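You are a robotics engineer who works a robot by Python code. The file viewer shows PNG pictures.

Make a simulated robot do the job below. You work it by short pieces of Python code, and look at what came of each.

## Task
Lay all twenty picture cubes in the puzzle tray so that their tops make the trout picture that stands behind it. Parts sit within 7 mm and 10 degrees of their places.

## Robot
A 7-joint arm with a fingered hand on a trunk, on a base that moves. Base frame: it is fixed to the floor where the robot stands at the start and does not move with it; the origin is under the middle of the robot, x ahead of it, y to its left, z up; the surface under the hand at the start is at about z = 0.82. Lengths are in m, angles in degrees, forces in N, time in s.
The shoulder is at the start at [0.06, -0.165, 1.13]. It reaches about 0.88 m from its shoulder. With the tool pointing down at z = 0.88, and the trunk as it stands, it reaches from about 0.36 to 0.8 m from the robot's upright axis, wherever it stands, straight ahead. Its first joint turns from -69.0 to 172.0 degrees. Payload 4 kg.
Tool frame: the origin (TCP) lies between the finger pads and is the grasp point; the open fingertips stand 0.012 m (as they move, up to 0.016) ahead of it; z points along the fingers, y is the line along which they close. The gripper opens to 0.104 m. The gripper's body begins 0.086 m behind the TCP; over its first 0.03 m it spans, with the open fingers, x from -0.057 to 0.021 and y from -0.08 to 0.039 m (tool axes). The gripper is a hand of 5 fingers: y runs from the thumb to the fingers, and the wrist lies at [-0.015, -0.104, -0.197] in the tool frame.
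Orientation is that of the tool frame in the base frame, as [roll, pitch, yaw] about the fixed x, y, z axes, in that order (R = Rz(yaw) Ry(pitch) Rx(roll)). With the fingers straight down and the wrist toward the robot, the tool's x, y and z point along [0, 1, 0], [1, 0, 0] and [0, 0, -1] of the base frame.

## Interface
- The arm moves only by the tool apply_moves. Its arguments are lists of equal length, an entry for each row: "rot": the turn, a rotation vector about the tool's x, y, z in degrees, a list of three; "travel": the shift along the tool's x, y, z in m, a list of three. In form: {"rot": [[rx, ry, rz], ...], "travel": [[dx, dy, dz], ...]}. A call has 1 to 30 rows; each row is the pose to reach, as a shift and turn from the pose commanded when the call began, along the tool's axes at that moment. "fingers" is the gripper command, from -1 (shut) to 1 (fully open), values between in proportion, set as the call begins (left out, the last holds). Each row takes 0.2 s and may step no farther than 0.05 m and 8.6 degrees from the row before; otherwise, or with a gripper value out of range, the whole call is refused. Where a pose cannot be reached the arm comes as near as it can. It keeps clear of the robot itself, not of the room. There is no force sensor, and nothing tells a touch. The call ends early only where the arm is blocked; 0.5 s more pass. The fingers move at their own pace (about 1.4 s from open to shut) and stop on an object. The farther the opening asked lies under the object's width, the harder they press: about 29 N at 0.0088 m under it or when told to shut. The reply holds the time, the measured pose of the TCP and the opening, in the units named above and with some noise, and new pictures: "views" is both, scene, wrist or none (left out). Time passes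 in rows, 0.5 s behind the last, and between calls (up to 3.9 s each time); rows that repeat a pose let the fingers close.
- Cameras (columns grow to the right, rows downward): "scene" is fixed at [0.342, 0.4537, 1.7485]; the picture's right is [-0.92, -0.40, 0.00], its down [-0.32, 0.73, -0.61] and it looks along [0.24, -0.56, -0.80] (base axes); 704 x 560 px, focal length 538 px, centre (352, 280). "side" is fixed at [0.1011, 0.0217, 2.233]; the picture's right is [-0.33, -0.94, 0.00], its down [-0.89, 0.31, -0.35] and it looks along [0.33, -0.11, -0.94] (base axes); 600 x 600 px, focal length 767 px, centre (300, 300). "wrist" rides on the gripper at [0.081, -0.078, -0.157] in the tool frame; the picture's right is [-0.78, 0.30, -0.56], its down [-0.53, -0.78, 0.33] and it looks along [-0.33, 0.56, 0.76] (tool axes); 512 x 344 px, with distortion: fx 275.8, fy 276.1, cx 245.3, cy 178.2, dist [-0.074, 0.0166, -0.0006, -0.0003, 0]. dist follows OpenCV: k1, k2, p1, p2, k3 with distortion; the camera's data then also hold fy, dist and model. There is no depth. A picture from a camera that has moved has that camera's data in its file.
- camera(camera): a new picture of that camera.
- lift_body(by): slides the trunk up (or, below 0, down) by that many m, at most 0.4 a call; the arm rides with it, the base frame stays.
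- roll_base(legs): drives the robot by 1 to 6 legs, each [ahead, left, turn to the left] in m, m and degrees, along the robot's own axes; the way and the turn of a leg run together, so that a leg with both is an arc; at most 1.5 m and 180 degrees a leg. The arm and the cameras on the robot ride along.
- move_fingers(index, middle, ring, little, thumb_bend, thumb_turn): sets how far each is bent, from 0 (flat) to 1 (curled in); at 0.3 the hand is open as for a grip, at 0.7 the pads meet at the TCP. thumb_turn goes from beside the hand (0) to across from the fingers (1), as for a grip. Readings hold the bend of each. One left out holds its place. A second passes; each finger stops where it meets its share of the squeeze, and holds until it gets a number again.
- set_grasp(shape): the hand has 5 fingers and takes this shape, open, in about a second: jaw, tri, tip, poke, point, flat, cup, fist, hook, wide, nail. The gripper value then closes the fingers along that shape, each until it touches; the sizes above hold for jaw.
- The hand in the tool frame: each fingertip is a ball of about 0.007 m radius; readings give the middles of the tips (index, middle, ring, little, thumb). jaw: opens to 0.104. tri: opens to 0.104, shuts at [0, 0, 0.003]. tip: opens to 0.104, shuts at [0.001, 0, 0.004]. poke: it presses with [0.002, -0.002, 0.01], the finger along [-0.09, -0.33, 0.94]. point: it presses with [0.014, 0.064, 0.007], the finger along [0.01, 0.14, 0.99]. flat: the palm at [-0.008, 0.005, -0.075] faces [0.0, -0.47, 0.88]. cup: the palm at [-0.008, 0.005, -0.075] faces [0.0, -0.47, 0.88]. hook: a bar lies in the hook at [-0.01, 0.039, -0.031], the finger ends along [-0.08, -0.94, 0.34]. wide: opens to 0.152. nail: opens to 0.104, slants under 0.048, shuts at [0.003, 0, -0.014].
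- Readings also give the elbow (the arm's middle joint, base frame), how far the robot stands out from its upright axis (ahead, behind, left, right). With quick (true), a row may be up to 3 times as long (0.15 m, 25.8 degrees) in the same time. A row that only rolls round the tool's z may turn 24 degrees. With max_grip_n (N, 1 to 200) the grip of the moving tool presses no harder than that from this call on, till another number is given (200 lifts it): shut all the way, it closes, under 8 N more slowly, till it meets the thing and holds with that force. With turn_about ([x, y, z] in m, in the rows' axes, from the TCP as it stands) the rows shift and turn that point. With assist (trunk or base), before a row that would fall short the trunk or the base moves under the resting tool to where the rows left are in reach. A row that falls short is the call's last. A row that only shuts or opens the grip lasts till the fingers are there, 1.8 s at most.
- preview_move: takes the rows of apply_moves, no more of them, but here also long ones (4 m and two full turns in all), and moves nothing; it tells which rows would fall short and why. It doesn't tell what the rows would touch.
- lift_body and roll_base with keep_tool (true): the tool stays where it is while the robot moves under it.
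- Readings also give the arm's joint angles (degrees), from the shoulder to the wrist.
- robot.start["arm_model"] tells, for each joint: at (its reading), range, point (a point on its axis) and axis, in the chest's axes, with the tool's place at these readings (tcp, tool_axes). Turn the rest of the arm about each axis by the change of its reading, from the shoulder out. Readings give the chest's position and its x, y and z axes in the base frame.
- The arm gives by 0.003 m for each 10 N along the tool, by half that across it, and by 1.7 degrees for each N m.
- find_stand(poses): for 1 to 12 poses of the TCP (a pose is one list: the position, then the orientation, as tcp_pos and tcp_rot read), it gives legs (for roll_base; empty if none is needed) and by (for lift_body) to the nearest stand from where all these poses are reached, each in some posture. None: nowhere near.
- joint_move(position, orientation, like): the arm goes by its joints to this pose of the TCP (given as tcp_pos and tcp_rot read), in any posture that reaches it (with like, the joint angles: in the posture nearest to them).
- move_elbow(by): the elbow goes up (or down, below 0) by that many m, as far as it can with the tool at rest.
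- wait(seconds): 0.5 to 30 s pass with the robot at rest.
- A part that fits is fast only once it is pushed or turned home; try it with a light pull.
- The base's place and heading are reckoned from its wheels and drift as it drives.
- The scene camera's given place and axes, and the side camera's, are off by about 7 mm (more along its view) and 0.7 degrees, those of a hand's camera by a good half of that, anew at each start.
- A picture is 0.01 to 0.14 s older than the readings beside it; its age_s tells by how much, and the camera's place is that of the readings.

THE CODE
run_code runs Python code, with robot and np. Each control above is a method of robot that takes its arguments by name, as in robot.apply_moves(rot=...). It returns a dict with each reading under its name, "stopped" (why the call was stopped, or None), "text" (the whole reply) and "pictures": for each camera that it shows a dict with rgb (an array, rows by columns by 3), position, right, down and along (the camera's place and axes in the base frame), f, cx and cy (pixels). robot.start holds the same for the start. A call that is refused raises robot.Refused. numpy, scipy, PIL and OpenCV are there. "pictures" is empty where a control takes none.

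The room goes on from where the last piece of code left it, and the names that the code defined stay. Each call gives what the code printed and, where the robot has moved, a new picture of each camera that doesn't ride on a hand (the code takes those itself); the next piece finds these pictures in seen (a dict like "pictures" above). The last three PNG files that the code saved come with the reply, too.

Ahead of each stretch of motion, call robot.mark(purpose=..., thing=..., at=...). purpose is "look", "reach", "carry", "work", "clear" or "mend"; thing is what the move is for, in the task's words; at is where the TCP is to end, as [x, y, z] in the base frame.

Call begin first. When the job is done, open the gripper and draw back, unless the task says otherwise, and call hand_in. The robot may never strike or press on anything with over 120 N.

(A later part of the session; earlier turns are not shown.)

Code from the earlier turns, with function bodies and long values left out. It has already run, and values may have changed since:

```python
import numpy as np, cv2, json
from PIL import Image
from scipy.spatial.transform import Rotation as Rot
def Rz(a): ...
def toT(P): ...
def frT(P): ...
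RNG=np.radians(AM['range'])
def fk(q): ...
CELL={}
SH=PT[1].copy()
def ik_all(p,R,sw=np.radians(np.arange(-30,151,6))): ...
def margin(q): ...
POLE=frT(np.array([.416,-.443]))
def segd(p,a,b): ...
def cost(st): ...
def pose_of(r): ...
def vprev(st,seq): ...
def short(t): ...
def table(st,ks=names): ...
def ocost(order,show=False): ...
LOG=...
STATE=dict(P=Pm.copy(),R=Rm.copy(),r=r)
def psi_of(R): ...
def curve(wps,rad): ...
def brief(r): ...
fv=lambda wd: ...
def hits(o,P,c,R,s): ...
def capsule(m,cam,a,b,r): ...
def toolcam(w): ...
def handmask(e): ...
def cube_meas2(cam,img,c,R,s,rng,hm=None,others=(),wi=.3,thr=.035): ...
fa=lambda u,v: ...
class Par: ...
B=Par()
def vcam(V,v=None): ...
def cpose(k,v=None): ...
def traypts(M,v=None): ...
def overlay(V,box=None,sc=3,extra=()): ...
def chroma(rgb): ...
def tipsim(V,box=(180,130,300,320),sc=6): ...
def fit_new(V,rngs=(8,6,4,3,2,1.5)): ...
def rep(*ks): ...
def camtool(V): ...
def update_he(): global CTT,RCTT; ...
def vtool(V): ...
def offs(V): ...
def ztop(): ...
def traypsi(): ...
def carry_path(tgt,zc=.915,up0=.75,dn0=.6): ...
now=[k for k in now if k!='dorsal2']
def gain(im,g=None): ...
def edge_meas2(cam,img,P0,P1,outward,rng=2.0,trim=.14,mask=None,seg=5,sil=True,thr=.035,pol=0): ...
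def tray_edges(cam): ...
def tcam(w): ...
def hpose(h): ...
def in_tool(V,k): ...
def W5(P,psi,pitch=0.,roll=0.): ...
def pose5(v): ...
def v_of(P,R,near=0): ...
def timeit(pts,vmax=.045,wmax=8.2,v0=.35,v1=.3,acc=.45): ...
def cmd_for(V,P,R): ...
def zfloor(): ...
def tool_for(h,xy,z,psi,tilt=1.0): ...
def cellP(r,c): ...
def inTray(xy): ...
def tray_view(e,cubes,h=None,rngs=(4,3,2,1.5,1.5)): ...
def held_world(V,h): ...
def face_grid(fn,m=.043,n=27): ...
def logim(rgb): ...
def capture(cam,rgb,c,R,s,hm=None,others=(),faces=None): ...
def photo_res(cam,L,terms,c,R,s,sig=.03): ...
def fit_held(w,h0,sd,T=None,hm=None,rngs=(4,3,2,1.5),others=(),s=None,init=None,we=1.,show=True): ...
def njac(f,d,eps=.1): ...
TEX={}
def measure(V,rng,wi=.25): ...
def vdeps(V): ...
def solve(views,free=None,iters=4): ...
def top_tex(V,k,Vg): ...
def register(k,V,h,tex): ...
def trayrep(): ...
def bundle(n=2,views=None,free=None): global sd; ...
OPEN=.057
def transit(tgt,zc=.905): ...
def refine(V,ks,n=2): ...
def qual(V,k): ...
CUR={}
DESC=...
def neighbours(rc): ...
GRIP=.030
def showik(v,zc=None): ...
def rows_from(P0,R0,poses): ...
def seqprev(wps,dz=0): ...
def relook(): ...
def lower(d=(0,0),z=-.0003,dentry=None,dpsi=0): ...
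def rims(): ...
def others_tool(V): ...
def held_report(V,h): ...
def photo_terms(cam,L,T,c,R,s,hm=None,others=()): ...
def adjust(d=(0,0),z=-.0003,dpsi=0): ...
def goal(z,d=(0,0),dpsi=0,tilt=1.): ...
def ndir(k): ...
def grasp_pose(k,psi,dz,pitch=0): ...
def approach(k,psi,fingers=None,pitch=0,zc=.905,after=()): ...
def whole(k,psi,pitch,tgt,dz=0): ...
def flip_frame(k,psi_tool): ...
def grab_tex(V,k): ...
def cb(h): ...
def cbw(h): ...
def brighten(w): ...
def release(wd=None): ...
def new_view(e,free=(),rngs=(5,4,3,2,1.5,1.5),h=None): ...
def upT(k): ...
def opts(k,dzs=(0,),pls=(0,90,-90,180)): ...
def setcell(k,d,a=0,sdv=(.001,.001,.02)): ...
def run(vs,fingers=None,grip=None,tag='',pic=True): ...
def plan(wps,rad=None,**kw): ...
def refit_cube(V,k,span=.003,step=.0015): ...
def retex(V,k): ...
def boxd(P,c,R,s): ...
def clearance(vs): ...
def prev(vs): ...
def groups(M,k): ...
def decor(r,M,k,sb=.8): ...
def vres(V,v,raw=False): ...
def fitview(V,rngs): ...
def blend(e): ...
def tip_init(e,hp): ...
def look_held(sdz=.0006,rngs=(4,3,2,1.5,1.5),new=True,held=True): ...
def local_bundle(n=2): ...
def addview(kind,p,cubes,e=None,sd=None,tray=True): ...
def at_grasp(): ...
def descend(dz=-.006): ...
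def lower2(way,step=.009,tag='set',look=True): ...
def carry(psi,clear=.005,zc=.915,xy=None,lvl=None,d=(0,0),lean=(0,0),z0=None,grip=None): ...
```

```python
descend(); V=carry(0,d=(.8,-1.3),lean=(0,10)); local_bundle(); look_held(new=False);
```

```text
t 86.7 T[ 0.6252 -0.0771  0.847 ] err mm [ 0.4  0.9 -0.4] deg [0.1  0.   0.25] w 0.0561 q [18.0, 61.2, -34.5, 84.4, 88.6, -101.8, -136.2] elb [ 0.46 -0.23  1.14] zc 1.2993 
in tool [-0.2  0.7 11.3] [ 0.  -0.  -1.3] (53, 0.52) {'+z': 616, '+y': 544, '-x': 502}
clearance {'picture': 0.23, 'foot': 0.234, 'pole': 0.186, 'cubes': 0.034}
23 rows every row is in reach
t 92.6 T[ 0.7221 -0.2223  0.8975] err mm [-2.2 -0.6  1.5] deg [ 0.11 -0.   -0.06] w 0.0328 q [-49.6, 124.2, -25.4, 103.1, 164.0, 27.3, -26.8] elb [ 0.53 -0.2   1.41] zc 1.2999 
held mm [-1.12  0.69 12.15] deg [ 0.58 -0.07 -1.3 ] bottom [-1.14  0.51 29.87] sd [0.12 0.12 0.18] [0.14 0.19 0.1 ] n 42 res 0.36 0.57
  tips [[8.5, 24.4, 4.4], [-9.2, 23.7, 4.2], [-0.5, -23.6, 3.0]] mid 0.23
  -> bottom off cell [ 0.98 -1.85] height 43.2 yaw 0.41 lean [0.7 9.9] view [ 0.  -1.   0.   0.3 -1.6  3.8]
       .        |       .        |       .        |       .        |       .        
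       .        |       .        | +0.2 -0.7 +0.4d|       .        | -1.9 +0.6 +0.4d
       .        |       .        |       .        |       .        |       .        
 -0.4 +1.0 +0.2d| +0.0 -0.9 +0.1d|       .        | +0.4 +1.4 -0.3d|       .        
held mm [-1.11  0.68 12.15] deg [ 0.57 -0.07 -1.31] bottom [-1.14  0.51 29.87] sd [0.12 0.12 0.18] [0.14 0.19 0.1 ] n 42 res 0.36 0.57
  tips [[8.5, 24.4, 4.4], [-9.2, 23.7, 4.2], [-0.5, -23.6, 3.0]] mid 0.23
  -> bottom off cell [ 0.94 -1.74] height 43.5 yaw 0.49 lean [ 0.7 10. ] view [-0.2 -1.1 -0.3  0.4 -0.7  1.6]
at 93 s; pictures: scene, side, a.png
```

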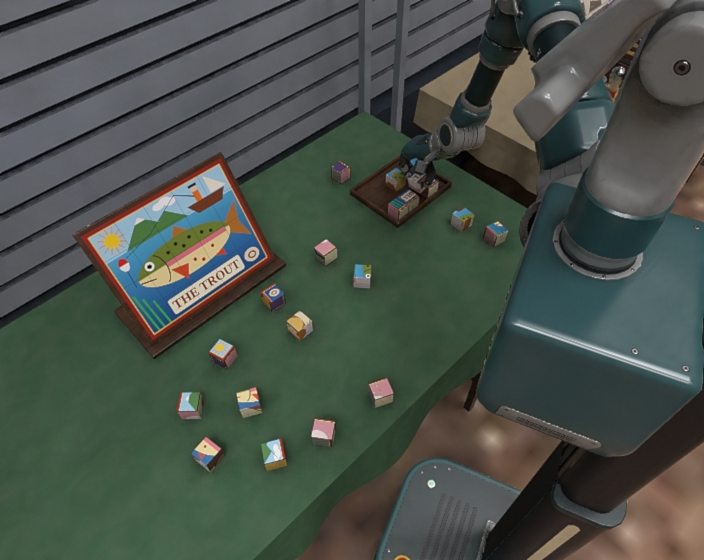

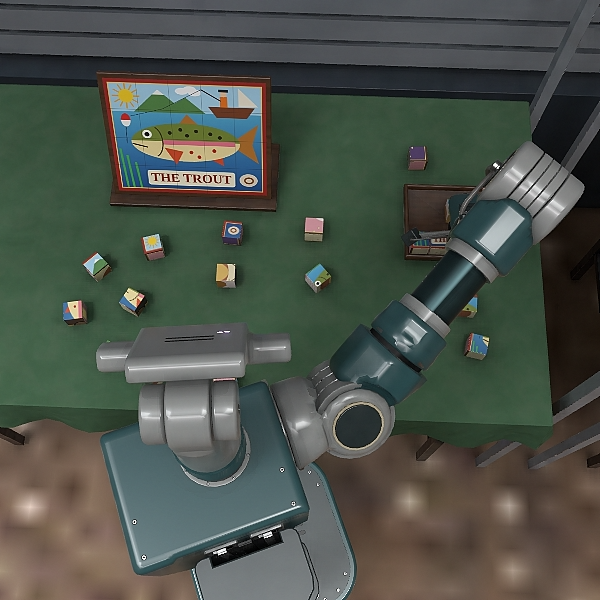

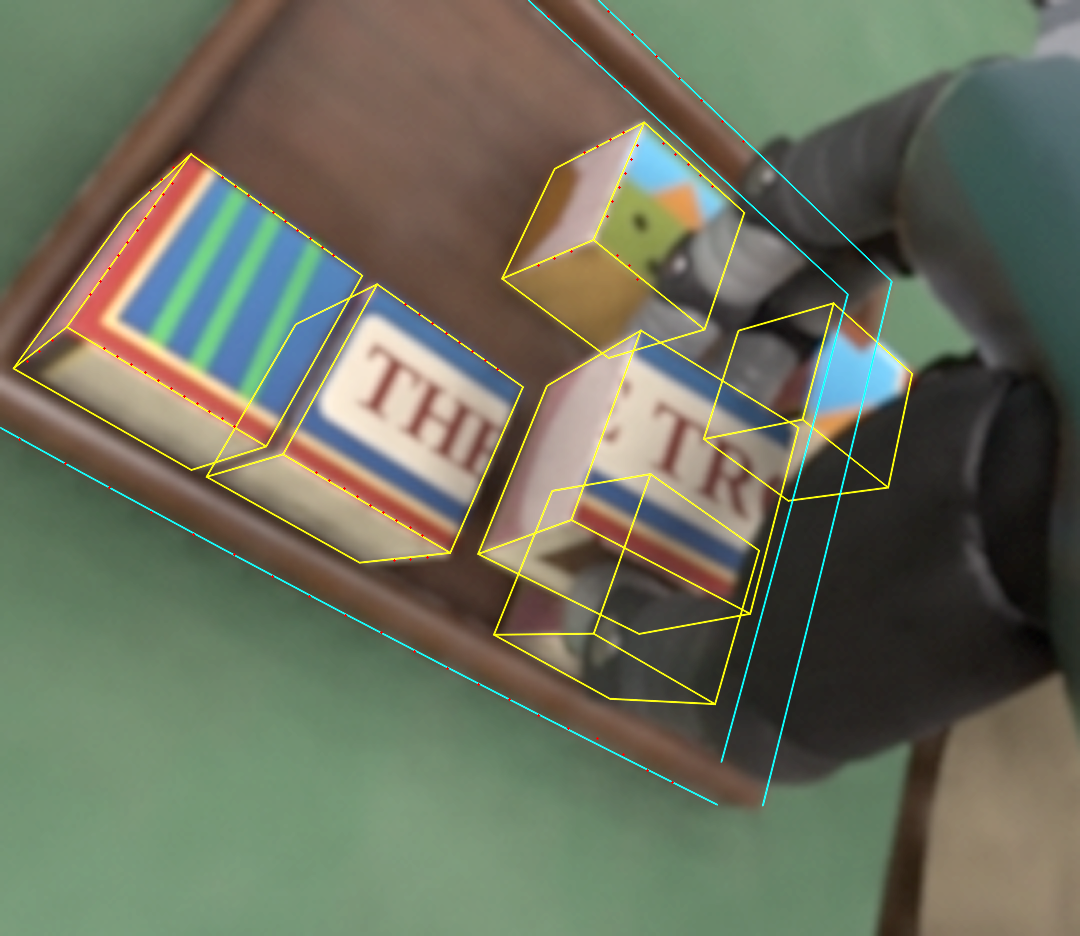

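```python
def fam(v,sws=np.arange(0,200,10)):
    P,R=pose5(v); ch=np.array(STATE['r']['chest position']); o=ik_all(P-ch,R,np.radians(sws))
    for q,e,s in zip(*o):
        q=np.degrees(q); w_=lambda a:(a+180)%360-180
        print(int(round(np.degrees(s))),q[:4].round().astype(int),np.round([w_(q[0]+180),180-q[1],w_(q[2]+180)]).astype(int),'wrist',q[4:].round().astype(int),np.round([w_(q[4]+180),-q[5],w_(q[6]+180)]).astype(int),toT(e+ch).round(2))
fam(STATE['v']); fin=W5([*cellP(3,2),.853],0); print(); fam(fin,np.arange(100,190,10))
print(STATE['r']['text'])
print(prev(list(np.linspace(STATE['v'],fin,8)[1:])))
```

```text
0 [  8  11  54 102] [-172  169 -126] wrist [ 13 -79 -35] [-167   79  145] [ 0.37 -0.04  0.97]
10 [  2  16  49 102] [-178  164 -131] wrist [ 17 -77 -27] [-163   77  153] [ 0.35 -0.07  0.98]
20 [ -4  21  44 102] [ 176  159 -136] wrist [ 21 -75 -19] [-159   75  161] [ 0.33 -0.11  0.99]
30 [-10  26  40 102] [ 170  154 -140] wrist [ 25 -71 -11] [-155   71  169] [ 0.32 -0.15  1.  ]
40 [-15  32  36 102] [ 165  148 -144] wrist [ 28 -68  -4] [-152   68  176] [ 0.31 -0.18  1.02]
50 [-20  39  32 102] [ 160  141 -148] wrist [ 31 -64   4] [-149   64 -176] [ 0.3  -0.22  1.05]
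60 [-25  45  29 102] [ 155  135 -151] wrist [ 34 -60  12] [-146   60 -168] [ 0.3  -0.24  1.08]
70 [-30  52  26 102] [ 150  128 -154] wrist [ 36 -55  19] [-144   55 -161] [ 0.31 -0.27  1.12]
80 [-36  59  25 102] [ 144  121 -155] wrist [ 37 -50  27] [-143   50 -153] [ 0.32 -0.29  1.15]
90 [-43  65  24 102] [ 137  115 -156] wrist [ 37 -45  36] [-143   45 -144] [ 0.33 -0.3   1.19]
100 [-51  72  25 102] [ 129  108 -155] wrist [ 36 -41  45] [-144   41 -135] [ 0.35 -0.31  1.23]
110 [-66  79  33 102] [ 114  101 -147] wrist [ 34 -36  56] [-146   36 -124] [ 0.37 -0.31  1.26]
120 [-106   84   66  102] [  74   96 -114] wrist [ 30 -32  68] [-150   32 -112] [ 0.4  -0.31  1.3 ]
130 [-177   83  130  102] [  3  97 -50] wrist [ 24 -28  82] [-156   28  -98] [ 0.42 -0.3   1.33]
140 [156  77 151 102] [-24 103 -29] wrist [ 15 -26  99] [-165   26  -81] [ 0.45 -0.28  1.35]
150 [143  70 156 102] [-37 110 -24] wrist [  4 -24 118] [-176   24  -62] [ 0.48 -0.26  1.38]
160 [136  63 156 102] [-44 117 -24] wrist [ -8 -25 137] [172  25 -43] [ 0.51 -0.23  1.39]
170 [130  56 155 102] [-50 124 -25] wrist [-18 -26 155] [162  26 -25] [ 0.53 -0.2   1.4 ]
180 [124  50 153 102] [-56 130 -27] wrist [-26 -29 171] [154  29  -9] [ 0.56 -0.16  1.41]
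190 [119  43 150 102] [-61 137 -30] wrist [ -32  -33 -176] [148  33   4] [ 0.58 -0.13  1.4 ]

100 [-43  69  16  92] [ 137  111 -164] wrist [ 51 -29  32] [-129   29 -148] [ 0.34 -0.31  1.2 ]
110 [-49  76  15  92] [ 131  104 -165] wrist [ 48 -23  43] [-132   23 -137] [ 0.37 -0.31  1.23]
120 [-60  82  18  92] [ 120   98 -162] wrist [ 40 -18  59] [-140   18 -121] [ 0.39 -0.31  1.26]
130 [-122   88   73   92] [  58   92 -107] wrist [ 24 -14  82] [-156   14  -98] [ 0.42 -0.3   1.29]
140 [144  83 160  92] [-36  97 -20] wrist [ -1 -12 114] [179  12 -66] [ 0.44 -0.29  1.32]
150 [132  77 165  92] [-48 103 -15] wrist [-25 -14 146] [155  14 -34] [ 0.47 -0.27  1.33]
160 [125  70 164  92] [-55 110 -16] wrist [-40 -18 169] [140  18 -11] [ 0.5  -0.25  1.35]
170 [120  63 162  92] [-60 117 -18] wrist [ -48  -23 -176] [132  23   4] [ 0.53 -0.22  1.36]
180 [115  57 159  92] [-65 123 -21] wrist [ -51  -29 -165] [129  29  15] [ 0.55 -0.19  1.36]
t: 92.6
tcp_pos: [0.5904, -0.4715, 0.8975]
tcp_rot: [180.0, 10.0, 68.0]
gripper_width: 0.0328
shape: tri
bend: [0.57, 0.57, 1.0, 1.0, 0.57, 1.0]
fingertips: [[0.0085, 0.0244, 0.0044], [-0.0092, 0.0237, 0.0042], [-0.0249, -0.0061, -0.0616], [-0.0369, -0.007, -0.0674], [-0.0005, -0.0236, 0.003]]
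joint angles: [-49.6, 124.2, -25.4, 103.1, 164.0, 27.3, -26.8]
elbow: [0.4247, -0.3776, 1.4053]
joints allow a turn about the tool's z of: [0.0, -190.0]
trunk travel left (down, up): [-0.795, 0.115]
robot x, y, heading: [0.2157, 0.0724, -0.1]
stands out: [0.438, 0.24, 0.24, 0.597]
chest position: [0.2152, 0.0696, 1.2999]
chest axes: [[1.0, -0.002, -0.0014], [0.002, 1.0, 0.0042], [0.0014, -0.0042, 1.0]]
clearance {'picture': 0.334, 'foot': 0.328, 'pole': 0.195, 'cubes': 0.032}
every row is in reach
at 93 s; pictures: scene, side
```

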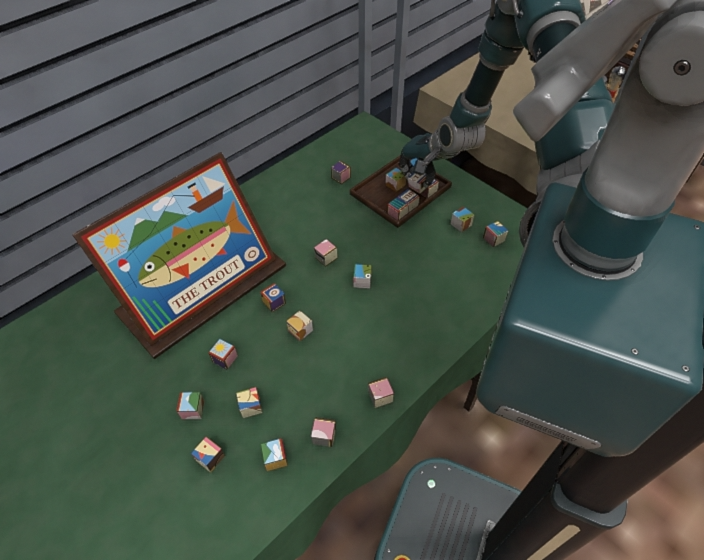

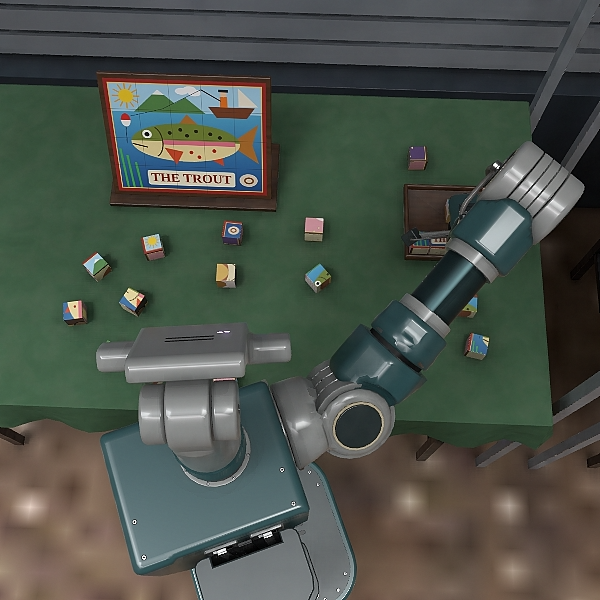

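```python
def simik(q,poses,ch,Wt=np.ones(7),qref=None,kn=0.,sub=4):
    q=np.radians(q).copy(); out=[]
    P0,R0,_,_=fk(q); last=(P0+ch,R0)
    for P,R in poses:
        dr=Rot.from_matrix(last[1].T@R).as_rotvec()
        for j in range(1,sub+1):
            Pt=last[0]+(P-last[0])*j/sub-ch; Rt_=last[1]@Rot.from_rotvec(dr*j/sub).as_matrix()
            for it in range(3):
                p,Rr,pts,axs=fk(q); J=np.vstack([np.cross(axs,p-pts).T,axs.T*.3]); e=np.r_[Pt-p,.3*Rot.from_matrix(Rt_@Rr.T).as_rotvec()]
                w_=1/Wt.copy()
                for _ in range(3):
                    Jp=(w_[:,None]*J.T)@np.linalg.inv((J*w_)@J.T+1e-6*np.eye(6)); dq=Jp@e
                    if kn and it==0: dq+=(np.eye(7)-Jp@J)@((qref-q)*(w_>1e-5))*kn/sub
                    bad=((q+dq<RNG[:,0])|(q+dq>RNG[:,1]))&(w_>1e-5)
                    if not bad.any(): break
                    w_[bad]=1e-6
                q=np.clip(q+dq,RNG[:,0],RNG[:,1])
        last=(P,R); out.append(np.degrees(q))
    return np.array(out)
segs=[]
LL=[e for e in LOG if 'v' in e]
for a,b in zip(LL,LL[1:]):
    if np.linalg.norm(a['v'][:3]-b['v'][:3])>.07:
        sv_=STATE['v']; STATE['v']=a['v']; vs_=carry_path(b['v'],.915); STATE['v']=sv_
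        segs.append((b['tag'],a['r']['joint angles'],[pose5(v) for v in vs_],np.array(b['r']['chest position']),np.array(b['r']['joint angles'])))
for tg,q0,ps_,ch,q1 in segs: print(f'{tg:18s}',q1.round().astype(int),simik(q0,ps_,ch,sub=2)[-1].round().astype(int))
```

```text
tray hover dorsal  [ -3  40  28  82  40 -62  -7] [  0  35  32  81  37 -64 -12]
hover THE          [  -6   18   52  103  -21 -102   68] [  -7   19   52  101  -19 -101   69]
tray hover THE     [  4  56   9  62  90 -90 -98] [  5  56   8  60  91 -90 -99]
hover pinkB        [-48  -8  47 125  56 -34  25] [-41 -13  53 124  59 -42  16]
tray hover pinkB   [ -5  55  -6  83  -3 -59  28] [ -5  53  -3  82  -4 -58  25]
hover OUT          [  -2   58  -29  127   83  -95 -101] [ -66  135    8  128  131  -29 -125]
tray hover OUT     [  9  24  31  87 -22 -98  73] [   4   33   22   86   -8 -100   84]
hover reed         [ 35  11   4  67 -31 -98  80] [ 35  11   5  66 -31 -97  80]
tray hover reed    [-16  34  30 107  33 -68   9] [-16  34  29 106  33 -67   9]
hover TR           [  18   65  -33   90   92 -104 -133] [  11   57  -17   89   83 -113 -134]
tray hover TR      [-50 124 -25 103 164  27 -27] [-50 123 -24 102 164  26 -28]
at 93 s; pictures: none, as the robot has not moved
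```

```python
def simrep(vs,q0=None,dz=0):
    ch=np.array(STATE['r']['chest position'])+[0,0,dz]; q0=STATE['r']['joint angles'] if q0 is None else q0
    Q=simik(q0,[pose5(v) for v in vs],ch,sub=2); st=np.abs(np.diff(np.vstack([q0,Q]),axis=0)).max()
    pts=np.array([fk(np.radians(q))[2] for q in Q])+ch; E=pts[:,3]; W_=pts[:,5]
    return dict(q=Q[-1].round().astype(int).tolist(),margin=round(float(margin(np.radians(Q)).min())),step=round(float(st),1),q2max=round(Q[:,1].max()),q6max=round(Q[:,5].max()),elbz=round(float(E[:,2].min()),2),pole=round(float(segd(POLE,E[:,:2],W_[:,:2]).min()),2))
def lower_rows(way,step=.009,lat=.004,ang=4):
    def G(w):
        w=list(w)+[0]*(5-len(w)); rc=CELL[CUR['k'].rstrip('0123456789')]; Rt=Rz(B.v['tray'][2]); xy=cellP(*rc)+Rt[:2,:2]@np.array(w[1:3])/1000
        P,R=tool_for(CUR['h'],xy,zfloor()+w[0]/1000,CUR['psi']+traypsi()); b=np.r_[xy,zfloor()+w[0]/1000]
        dR=Rot.from_rotvec(Rt@np.radians([-w[4],w[3],0])).as_matrix()
        return cmd_for(CUR['V'],b+dR@(P-b),dR@R)
    vs=[]; last=STATE['v']
    for i,w in enumerate(way):
        g=G(w); n=max(1,int(np.ceil(max(abs(g[2]-last[2])/step,np.linalg.norm(g[:2]-last[:2])/lat,np.abs(g[3:]-last[3:]).max()/ang)))); vs+=[last+(g-last)*j/n for j in range(1,n+1)]; last=g
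    return vs
def lower2(way,tag='set',look=True,**kw):
    vs=lower_rows(way,**kw); print(len(vs),'rows',simrep(vs)); run(vs,tag=tag+' '+CUR['k']); return look_held(sdz=.001,rngs=(3,2,1.5)) if look else None
V=lower2([(40,.9,-1.3,0,10),(35.2,.9,-1.3,0,10),(35.0,.9,1.4,0,10),(35.0,.9,1.5,0,9),(32.5,.9,1.5,0,5),(28,.9,1.3,0,0)],step=.004,lat=.002,ang=2,tag='entered')
```

```text
11 rows {'q': [-41, 109, -25, 96, 151, 17, -23], 'margin': 0, 'step': 2.6, 'q2max': 123, 'q6max': 29, 'elbz': 1.37, 'pole': 0.2}
t 95.2 T[ 0.7233 -0.2232  0.8812] err mm [-0.7  0.6  0. ] deg [ 0.27 -0.32 -0.06] w 0.0343 q [-43.7, 112.1, -25.0, 97.2, 148.9, 18.6, -18.9] elb [ 0.49 -0.25  1.38] zc 1.3033 
held mm [-0.6  -0.   10.95] deg [-0.51 -1.4  -1.04] bottom [-1.03  0.16 28.66] sd [0.11 0.12 0.17] [0.14 0.19 0.1 ] n 33 res 0.43 0.45
  tips [[9.2, 23.4, 4.2], [-9.2, 23.1, 2.8], [1.1, -23.3, 2.9]] mid -0.03
  -> bottom off cell [-0.93  0.41] height 32.3 yaw -0.25 lean [-0.5  1.7] view [ 2.8 -1.2 -3.6 -5.5 -3.4 -1.8]
at 95 s; pictures: scene, side, a.png
```

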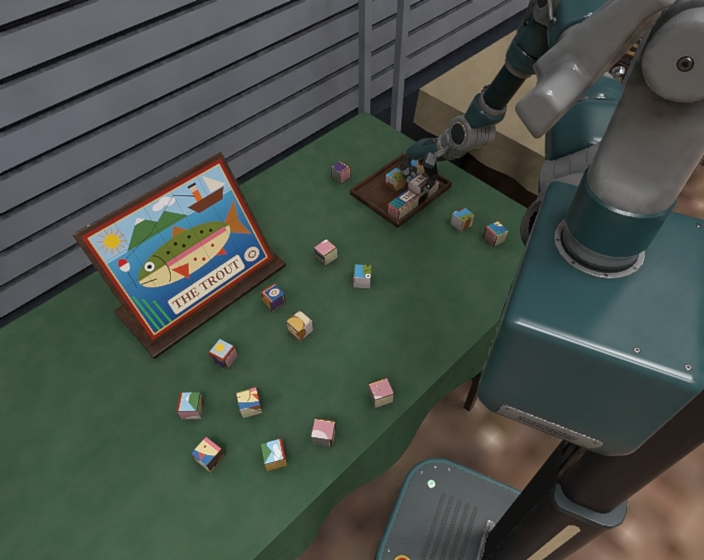

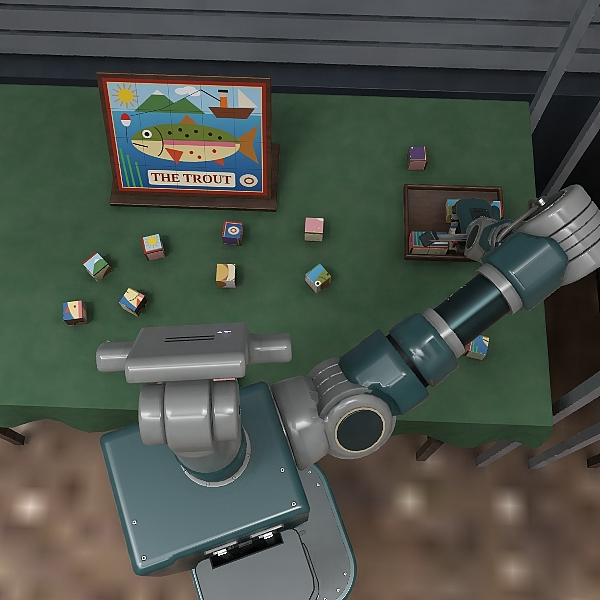

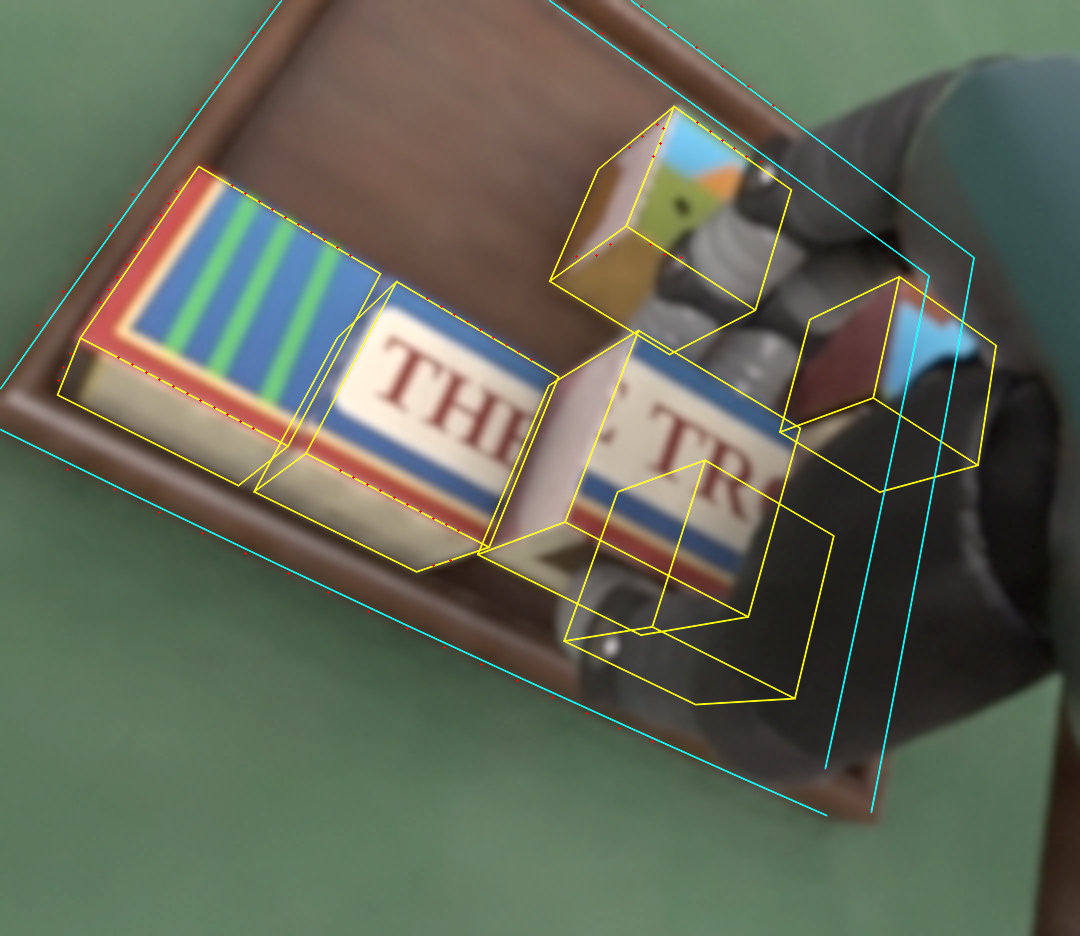

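```python
def base(k): return k.rstrip('@0123456789')
def cur(nm): return [k for k in now if k.endswith('@') and base(k)==nm][0]
def clone(nm,V=None,sdv=(.001,.001,.02)):
    k=cur(nm); n=2
    while f'c:{nm}{n}@' in B.v: n+=1
    k2=f'{nm}{n}@'; B.add('c:'+k2,B.v['c:'+k].copy(),sd=sdv); now[now.index(k)]=k2
    if k in TEX: TEX[k2]=TEX[k]
    if V is not None: V['cubes'][V['cubes'].index(k)]=k2
    return k2
def refit_view(V,free,rngs=(4,3,2,1.5,1.5),reset=True):
    key=f"v{V['i']}"
    if reset: B.v[key][:]=0
    for g in rngs:
        V['raw']=g>2; measure(V,g); solve([V],free=[key]+['c:'+k for k in free],iters=3)
    V['raw']=False; measure(V,1.5)
k2=clone('THE',V,(.002,.002,.03)); refit_view(V,[k2]); trayrep(); look_held(.001,new=False);
```

```text
.        |       .        |       .        |       .        |       .        
       .        |       .        | +0.2 -0.7 +0.4d|       .        | -1.9 +0.6 +0.4d
       .        |       .        |       .        |       .        |       .        
 -0.4 +1.0 +0.2d| +0.1 +1.0 -0.0d|       .        | +0.4 +1.4 -0.3d|       .        
held mm [-0.5  -0.06 10.85] deg [-0.48 -1.21 -1.1 ] bottom [-0.87  0.09 28.57] sd [0.12 0.12 0.17] [0.14 0.21 0.1 ] n 33 res 0.44 0.46
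  tips [[9.2, 23.4, 4.2], [-9.2, 23.1, 2.8], [1.1, -23.3, 2.9]] mid -0.03
  -> bottom off cell [0.12 0.76] height 29.7 yaw -0.2 lean [-0.8  1.5] view [ 0.8 -0.4 -1.3 -1.4  0.1  0.1]
at 95 s; pictures: a.png
```

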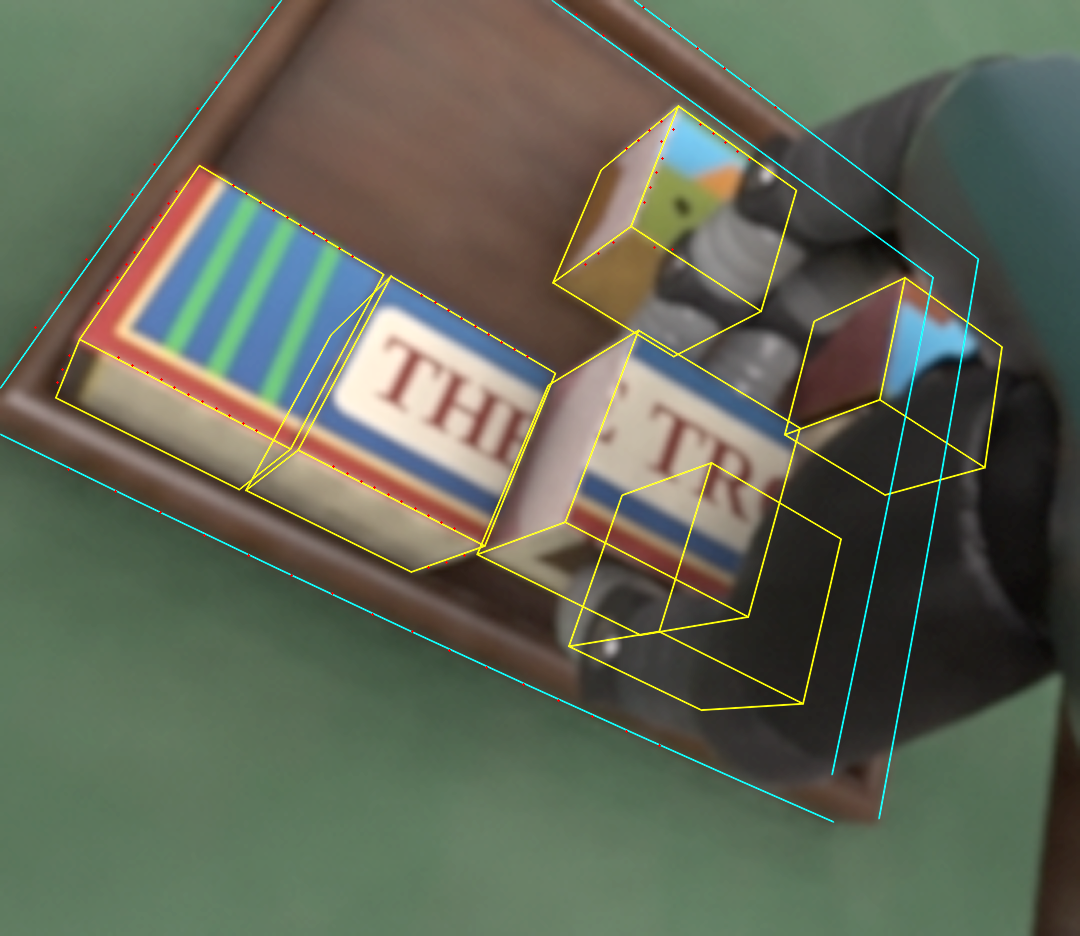

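```python
CUR['hp']=CUR['h'].copy(); V=lower2([(14,1.1,.9),(8,1.0,.9),(2,.2,.9),(-.8,0,.9)],step=.007)
```

```text
6 rows {'q': [-55, 105, -11, 91, 146, 15, -21], 'margin': 11, 'step': 3.3, 'q2max': 109, 'q6max': 16, 'elbz': 1.34, 'pole': 0.19}
t 96.7 T[ 0.723  -0.2236  0.8527] err mm [-1.2  0.9  2. ] deg [-0.18 -0.22  0.24] w 0.0346 q [-52.3, 106.8, -14.8, 92.5, 147.2, 16.4, -20.6] elb [ 0.49 -0.26  1.35] zc 1.3032 
held mm [-0.6  -0.38 10.02] deg [ 0.18 -1.23 -0.85] bottom [-0.98 -0.43 27.74] sd [0.14 0.15 0.21] [0.17 0.21 0.11] n 24 res 0.44 0.59
  tips [[9.2, 23.4, 4.2], [-9.2, 23.1, 2.8], [1.1, -23.3, 2.9]] mid -0.03
  -> bottom off cell [-0.14  0.62] height 1.1 yaw -0.51 lean [0.2 0. ] view [ 0.8 -0.5 -0.9 -2.2  1.  -0.6]
at 97 s; pictures: scene, side, a.png
```

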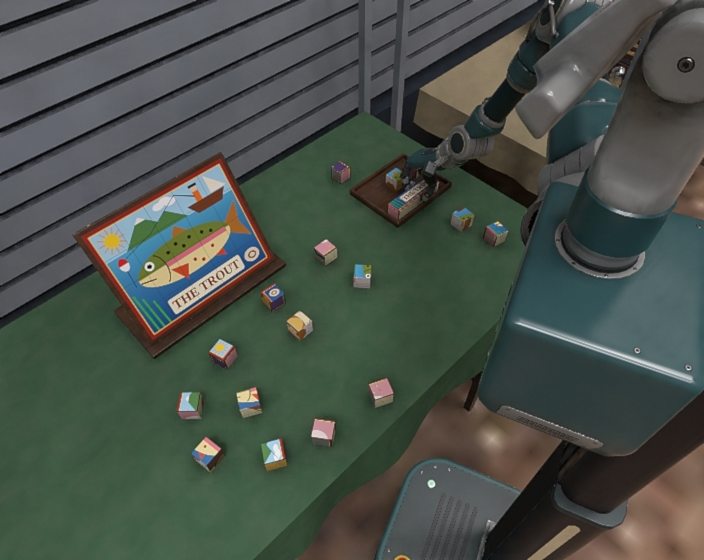

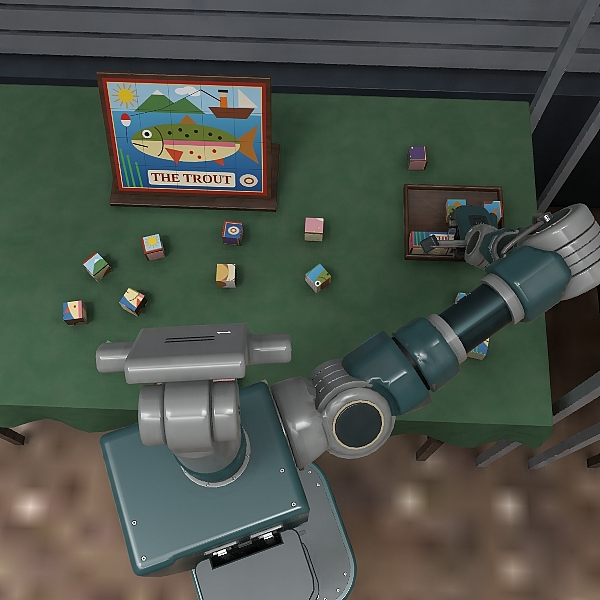

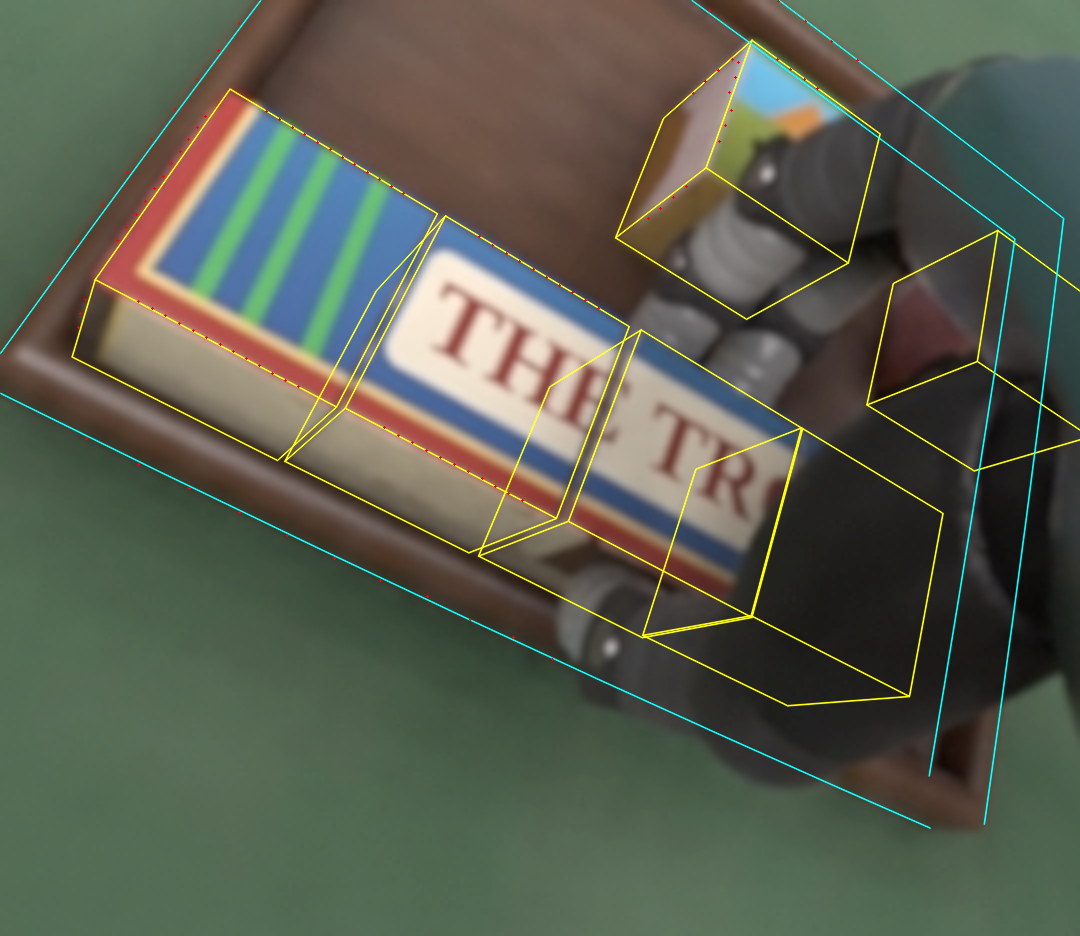

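```python
V=release(.053); local_bundle(1)
def try_seq(k,pk,pl,pitch=0,q0=None,dz=0,v0=None,tgt=None):
    sv_=STATE['v']; STATE['v']=sv_ if v0 is None else v0
    try:
        g=grasp_pose(k,pk,.032,pitch); low=grasp_pose(k,pk,-.006,pitch); a=transit(g)+[low]; s1=simrep(a,q0,dz); STATE['v']=low
        t=W5([*cellP(*CELL[k]),.895],pl) if tgt is None else tgt; b=carry_path(t)+[t-[0,0,.04,0,0,0]]; s2=simrep(b,s1['q'],dz)
    finally: STATE['v']=sv_
    print(k,round(pk),pl,'\n   ',s1,'\n   ',s2); return s2['q']
try_seq('ring',178,0); try_seq('cloud',150,-90); try_seq('pinkC',ndir('pinkC')+270,0,-45,tgt=W5([*frT(np.array([.6,-.05])),.88],90,45))
for q0 in([-16,31,27,101,32,-61,6],):
    print('from the usual posture'); try_seq('ring',178,0,q0=q0); try_seq('cloud',150,-90,q0=q0)
```

```text
t 98.4 T[ 0.7245 -0.2243  0.8527] err mm [0.2 0.2 2. ] deg [-0.08 -0.22  0.24] w 0.0526 q [-52.8, 106.7, -14.5, 92.4, 147.3, 16.5, -20.6] elb [ 0.49 -0.26  1.34] zc 1.3032 
held mm [-0.95 -0.02  8.6 ] deg [-0.   -0.91 -1.06] bottom [-1.230e+00 -2.000e-02  2.631e+01] sd [0.16 0.16 0.23] [0.19 0.23 0.11] n 27 res 0.45 0.53
  tips [[8.9, 33.6, 4.0], [-7.4, 33.0, 4.3], [-0.6, -34.4, 3.0]] mid -0.55
  -> bottom off cell [-0.04  0.67] height 0.8 yaw -0.33 lean [ 0.1 -0.4] view [-0.4  0.7 -0.6 -1.3 -0.1  0.5]
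       .        |       .        |       .        |       .        |       .        
       .        |       .        | +0.2 -0.7 +0.4d|       .        | -1.9 +0.6 +0.4d
       .        |       .        |       .        |       .        |       .        
 -0.4 +1.0 +0.2d| +0.1 +1.0 -0.0d| +0.3 -0.1 -0.5d| +0.4 +1.4 -0.3d|       .        
       .        |       .        |       .        |       .        |       .        
       .        |       .        | +0.2 -0.7 +0.5d|       .        | -1.9 +0.6 +0.5d
       .        |       .        |       .        |       .        |       .        
 -0.3 +0.8 +0.2d| +0.2 +0.9 +0.0d| +0.4 -0.2 -0.5d| +0.4 +1.4 -0.2d|       .        
ring 178 0 
    {'q': [59, 14, -61, 33, 81, -103, -139], 'margin': 7, 'step': 11.3, 'q2max': 109, 'q6max': 14, 'elbz': 1.13, 'pole': 0.15} 
    {'q': [1, 93, -56, 80, 162, 1, -53], 'margin': 0, 'step': 15.3, 'q2max': 102, 'q6max': 1, 'elbz': 1.13, 'pole': 0.15}
cloud 150 -90 
    {'q': [-66, 147, 39, 122, -34, 19, 84], 'margin': 0, 'step': 65.6, 'q2max': 147, 'q6max': 22, 'elbz': 1.36, 'pole': 0.2} 
    {'q': [-66, 129, 5, 79, 90, -49, 137], 'margin': 0, 'step': 153.6, 'q2max': 147, 'q6max': 25, 'elbz': 1.37, 'pole': 0.33}
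pinkC 156 0 
    {'q': [11, 61, -67, 121, 92, -26, -130], 'margin': 0, 'step': 90.6, 'q2max': 127, 'q6max': 43, 'elbz': 1.13, 'pole': 0.15} 
    {'q': [31, 59, -59, 58, 125, -90, -73], 'margin': 10, 'step': 14.1, 'q2max': 77, 'q6max': -27, 'elbz': 1.14, 'pole': 0.17}
from the usual posture
ring 178 0 
    {'q': [56, 12, -47, 33, 68, -107, -140], 'margin': 2, 'step': 12.7, 'q2max': 50, 'q6max': -60, 'elbz': 1.05, 'pole': 0.21} 
    {'q': [-22, 43, 36, 80, 56, -52, -14], 'margin': 1, 'step': 10.0, 'q2max': 53, 'q6max': -52, 'elbz': 1.08, 'pole': 0.17}
cloud 150 -90 
    {'q': [33, 3, -53, 78, 64, -88, -76], 'margin': 22, 'step': 12.7, 'q2max': 43, 'q6max': -60, 'elbz': 1.01, 'pole': 0.22} 
    {'q': [31, 25, 22, 55, -28, -87, 80], 'margin': 19, 'step': 9.7, 'q2max': 31, 'q6max': -75, 'elbz': 0.99, 'pole': 0.3}
at 98 s; pictures: scene, side, a.png
```

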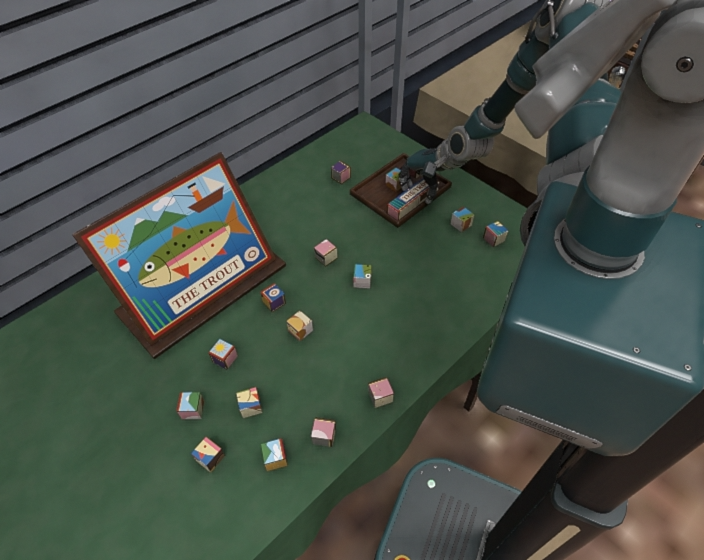

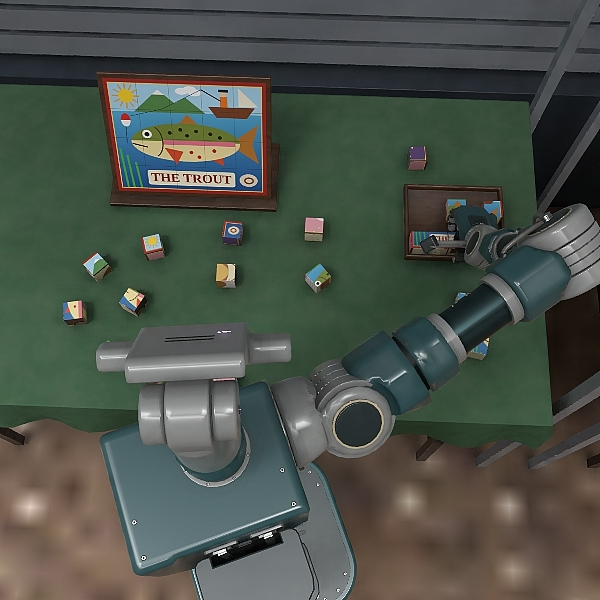

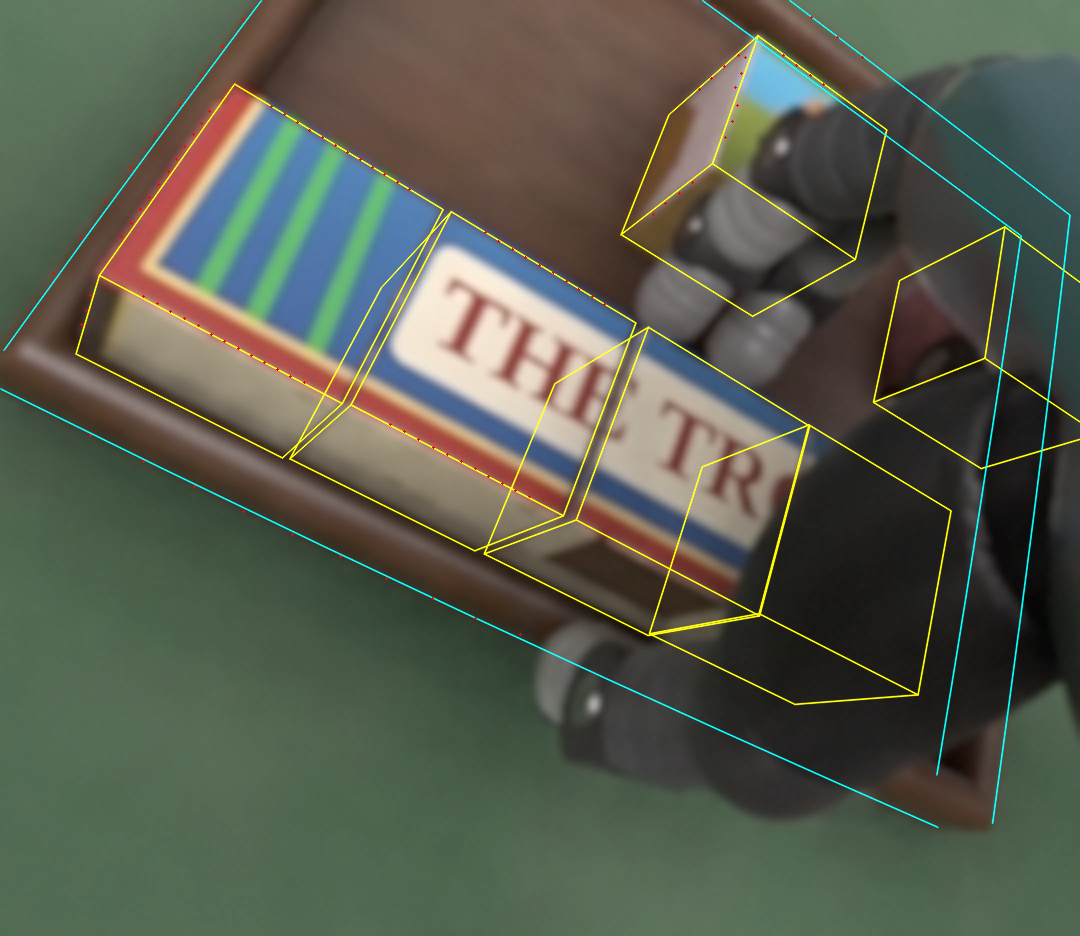

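```python
def arcpath(tgt,zc,ph=0,bulge=0,dn=.7,upf=.5):
    v=STATE['v']; a=v.copy(); a[2]=max(zc,v[2]); b=tgt.copy(); b[2]=max(zc,tgt[2]+.004)
    m=(a+b)/2; m[:2]+=(b[:2]-a[:2])*ph; u=m[:2]-(np.array(STATE['r']['chest position'])[:2]+SH[:2]); m[:2]+=u/np.linalg.norm(u)*bulge
    D=lambda p,q:max(np.linalg.norm(p[:2]-q[:2]),np.linalg.norm(p[3:]-q[3:])/8.2*.045,1e-3)
    fa=min(.45,.045/D(a,m)); fb_=min(.45,.045/D(m,b))
    return plan([a,m,b,tgt],[(upf,fa),(1-fa,1-fb_),(fb_,dn)])
def swivel(q):
    p=fk(np.radians(q))[2]; u=p[5]-SH; u/=np.linalg.norm(u); dn=np.array([0,0,-1.])+u*u[2]; dn/=np.linalg.norm(dn); e=p[3]-SH; return np.degrees(np.arctan2(e@np.cross(dn,u),e@dn))
def bestpath(tgt,zc,low,dn=.7,swt=40):
    out=[]; big=np.abs(tgt[3]-STATE['v'][3])>60
    for ph,bu in [(0,0)]+([(-.3,0),(.3,0),(0,.08),(0,-.08),(-.3,.08),(.3,.08),(-.3,-.08),(.3,-.08)] if big else []):
        vs=arcpath(tgt,zc,ph,bu,dn); s=simrep(vs+[low]); sw=swivel(s['q']); cl=min(clearance(vs).values())
        c=max(0,12-s['margin'])*1.5+max(0,s['step']-13)*2+max(0,s['q2max']-70)*.5+max(0,s['q6max']+20)*.5+max(0,abs(sw-swt)-20)*.3+abs(ph)*6+abs(bu)*40+len(vs)*.5+max(0,.02-cl)*2000+max(0,.12-s['pole'])*1000+max(0,.95-s['elbz'])*1000
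        out.append((c,ph,bu,vs,s,sw))
        if len(out)==1 and c-len(vs)*.5<1.5: break
    out.sort(key=lambda x:x[0])
    for c,ph,bu,vs,s,sw in out[:3]:
        pv=prev(vs+[low]); print('path',ph,bu,len(vs),'rows',s,'swivel',round(sw),pv[:120])
        if pv.startswith('every'): return vs
    raise RuntimeError('preview')
def approach(k,psi,fingers=None,pitch=0,zc=.905,swt=40):
    g=grasp_pose(k,psi,.032 if not pitch else .036,pitch); low=grasp_pose(k,psi,-.006,pitch)
    robot.mark(purpose='reach',thing='picture cube '+DESC[base(k)],at=[round(float(x),4) for x in low[:3]])
    vs=bestpath(g,zc,low,.9,swt)
    run(vs,fingers=fingers,tag='hover '+k); V=new_view(LOG[-1]); q0=B.v['c:'+k].copy(); refine(V,[k]); CUR.clear(); CUR.update(k=k,Vh=V,pitch=pitch)
    print('cube moved by',((B.v['c:'+k]-q0)*[1000,1000,57.3]).round(1),'quality',qual(V,k),'view',(B.v[f"v{V['i']}"]*1000).round(1))
    Image.fromarray(gain(overlay(V,sc=2))).save('a.png'); return V
def carry(psi,clear=.005,zc=.915,xy=None,lvl=None,d=(0,0),lean=(0,0),z0=None,grip=None):
    k=CUR['k']; nm=base(k); rc=CELL[nm]; CUR['psi']=psi; h=CUR['h0'].copy(); h[1]=.0003
    if not CUR.get('pitch'): h[3:]=[0,0,np.radians(-.7)]
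    if lvl is None: lvl=B.v['s'][0] if neighbours(rc) else .012
    CUR['lvl']=lvl; Rt=Rz(B.v['tray'][2]); xy=cellP(*rc)+Rt[:2,:2]@np.array(d)/1000 if xy is None else xy
    z0=zfloor() if z0 is None else z0; b=np.r_[xy,z0+lvl+clear+.0177*np.sin(np.radians(np.abs(lean).sum()))]
    P,R=tool_for(h,b[:2],b[2],psi+traypsi()); dR=Rot.from_rotvec(Rt@np.radians([-lean[1],lean[0],0])).as_matrix()
    tgt=v_of(b+dR@(P-b)-frT(np.array([-.0005,.0008,.0012])),dR@R,psi); low=v_of(P-[0,0,b[2]-z0],R,psi)
    robot.mark(purpose='carry',thing='picture cube '+DESC[nm],at=[round(float(x),4) for x in low[:3]])
    vs=bestpath(tgt,max(zc,tgt[2]+.014),low,.6)
    r=run([STATE['v'].copy()]+vs,fingers=fv(grip or GRIP),tag='tray hover '+k); now.remove(k)
    if not .028<r['gripper_width']<.038: raise RuntimeError('grip width')
    CUR['h']=h; CUR['hp']=h.copy(); CUR['V']=None; return look_held()
V=approach('ring',178,fingers=fv(OPEN),zc=.925)
```

```text
clearance {'picture': 0.015, 'foot': 0.026, 'pole': 0.193, 'cubes': 0.034}
path 0 0 25 rows {'q': [59, 15, -62, 33, 83, -103, -139], 'margin': 7, 'step': 13.6, 'q2max': 112, 'q6max': 14, 'elbz': 1.14, 'pole': 0.15} swivel 64 every row is in reach
t 103.9 T[0.7349 0.22   0.8872] err mm [0.3 0.6 0.7] deg [0.1 0.1 0.3] w 0.0557 q [58.9, 18.9, -58.9, 44.4, 82.6, -107.6, -131.5] elb [0.59 0.03 1.14] zc 1.3028 
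cube moved by [ 0.2  0.1 -0.7] quality (55, 0.25) view [ 0.7 -0.5 -0.6  1.1  0.3  2.2]
at 104 s; pictures: scene, side, a.png
```

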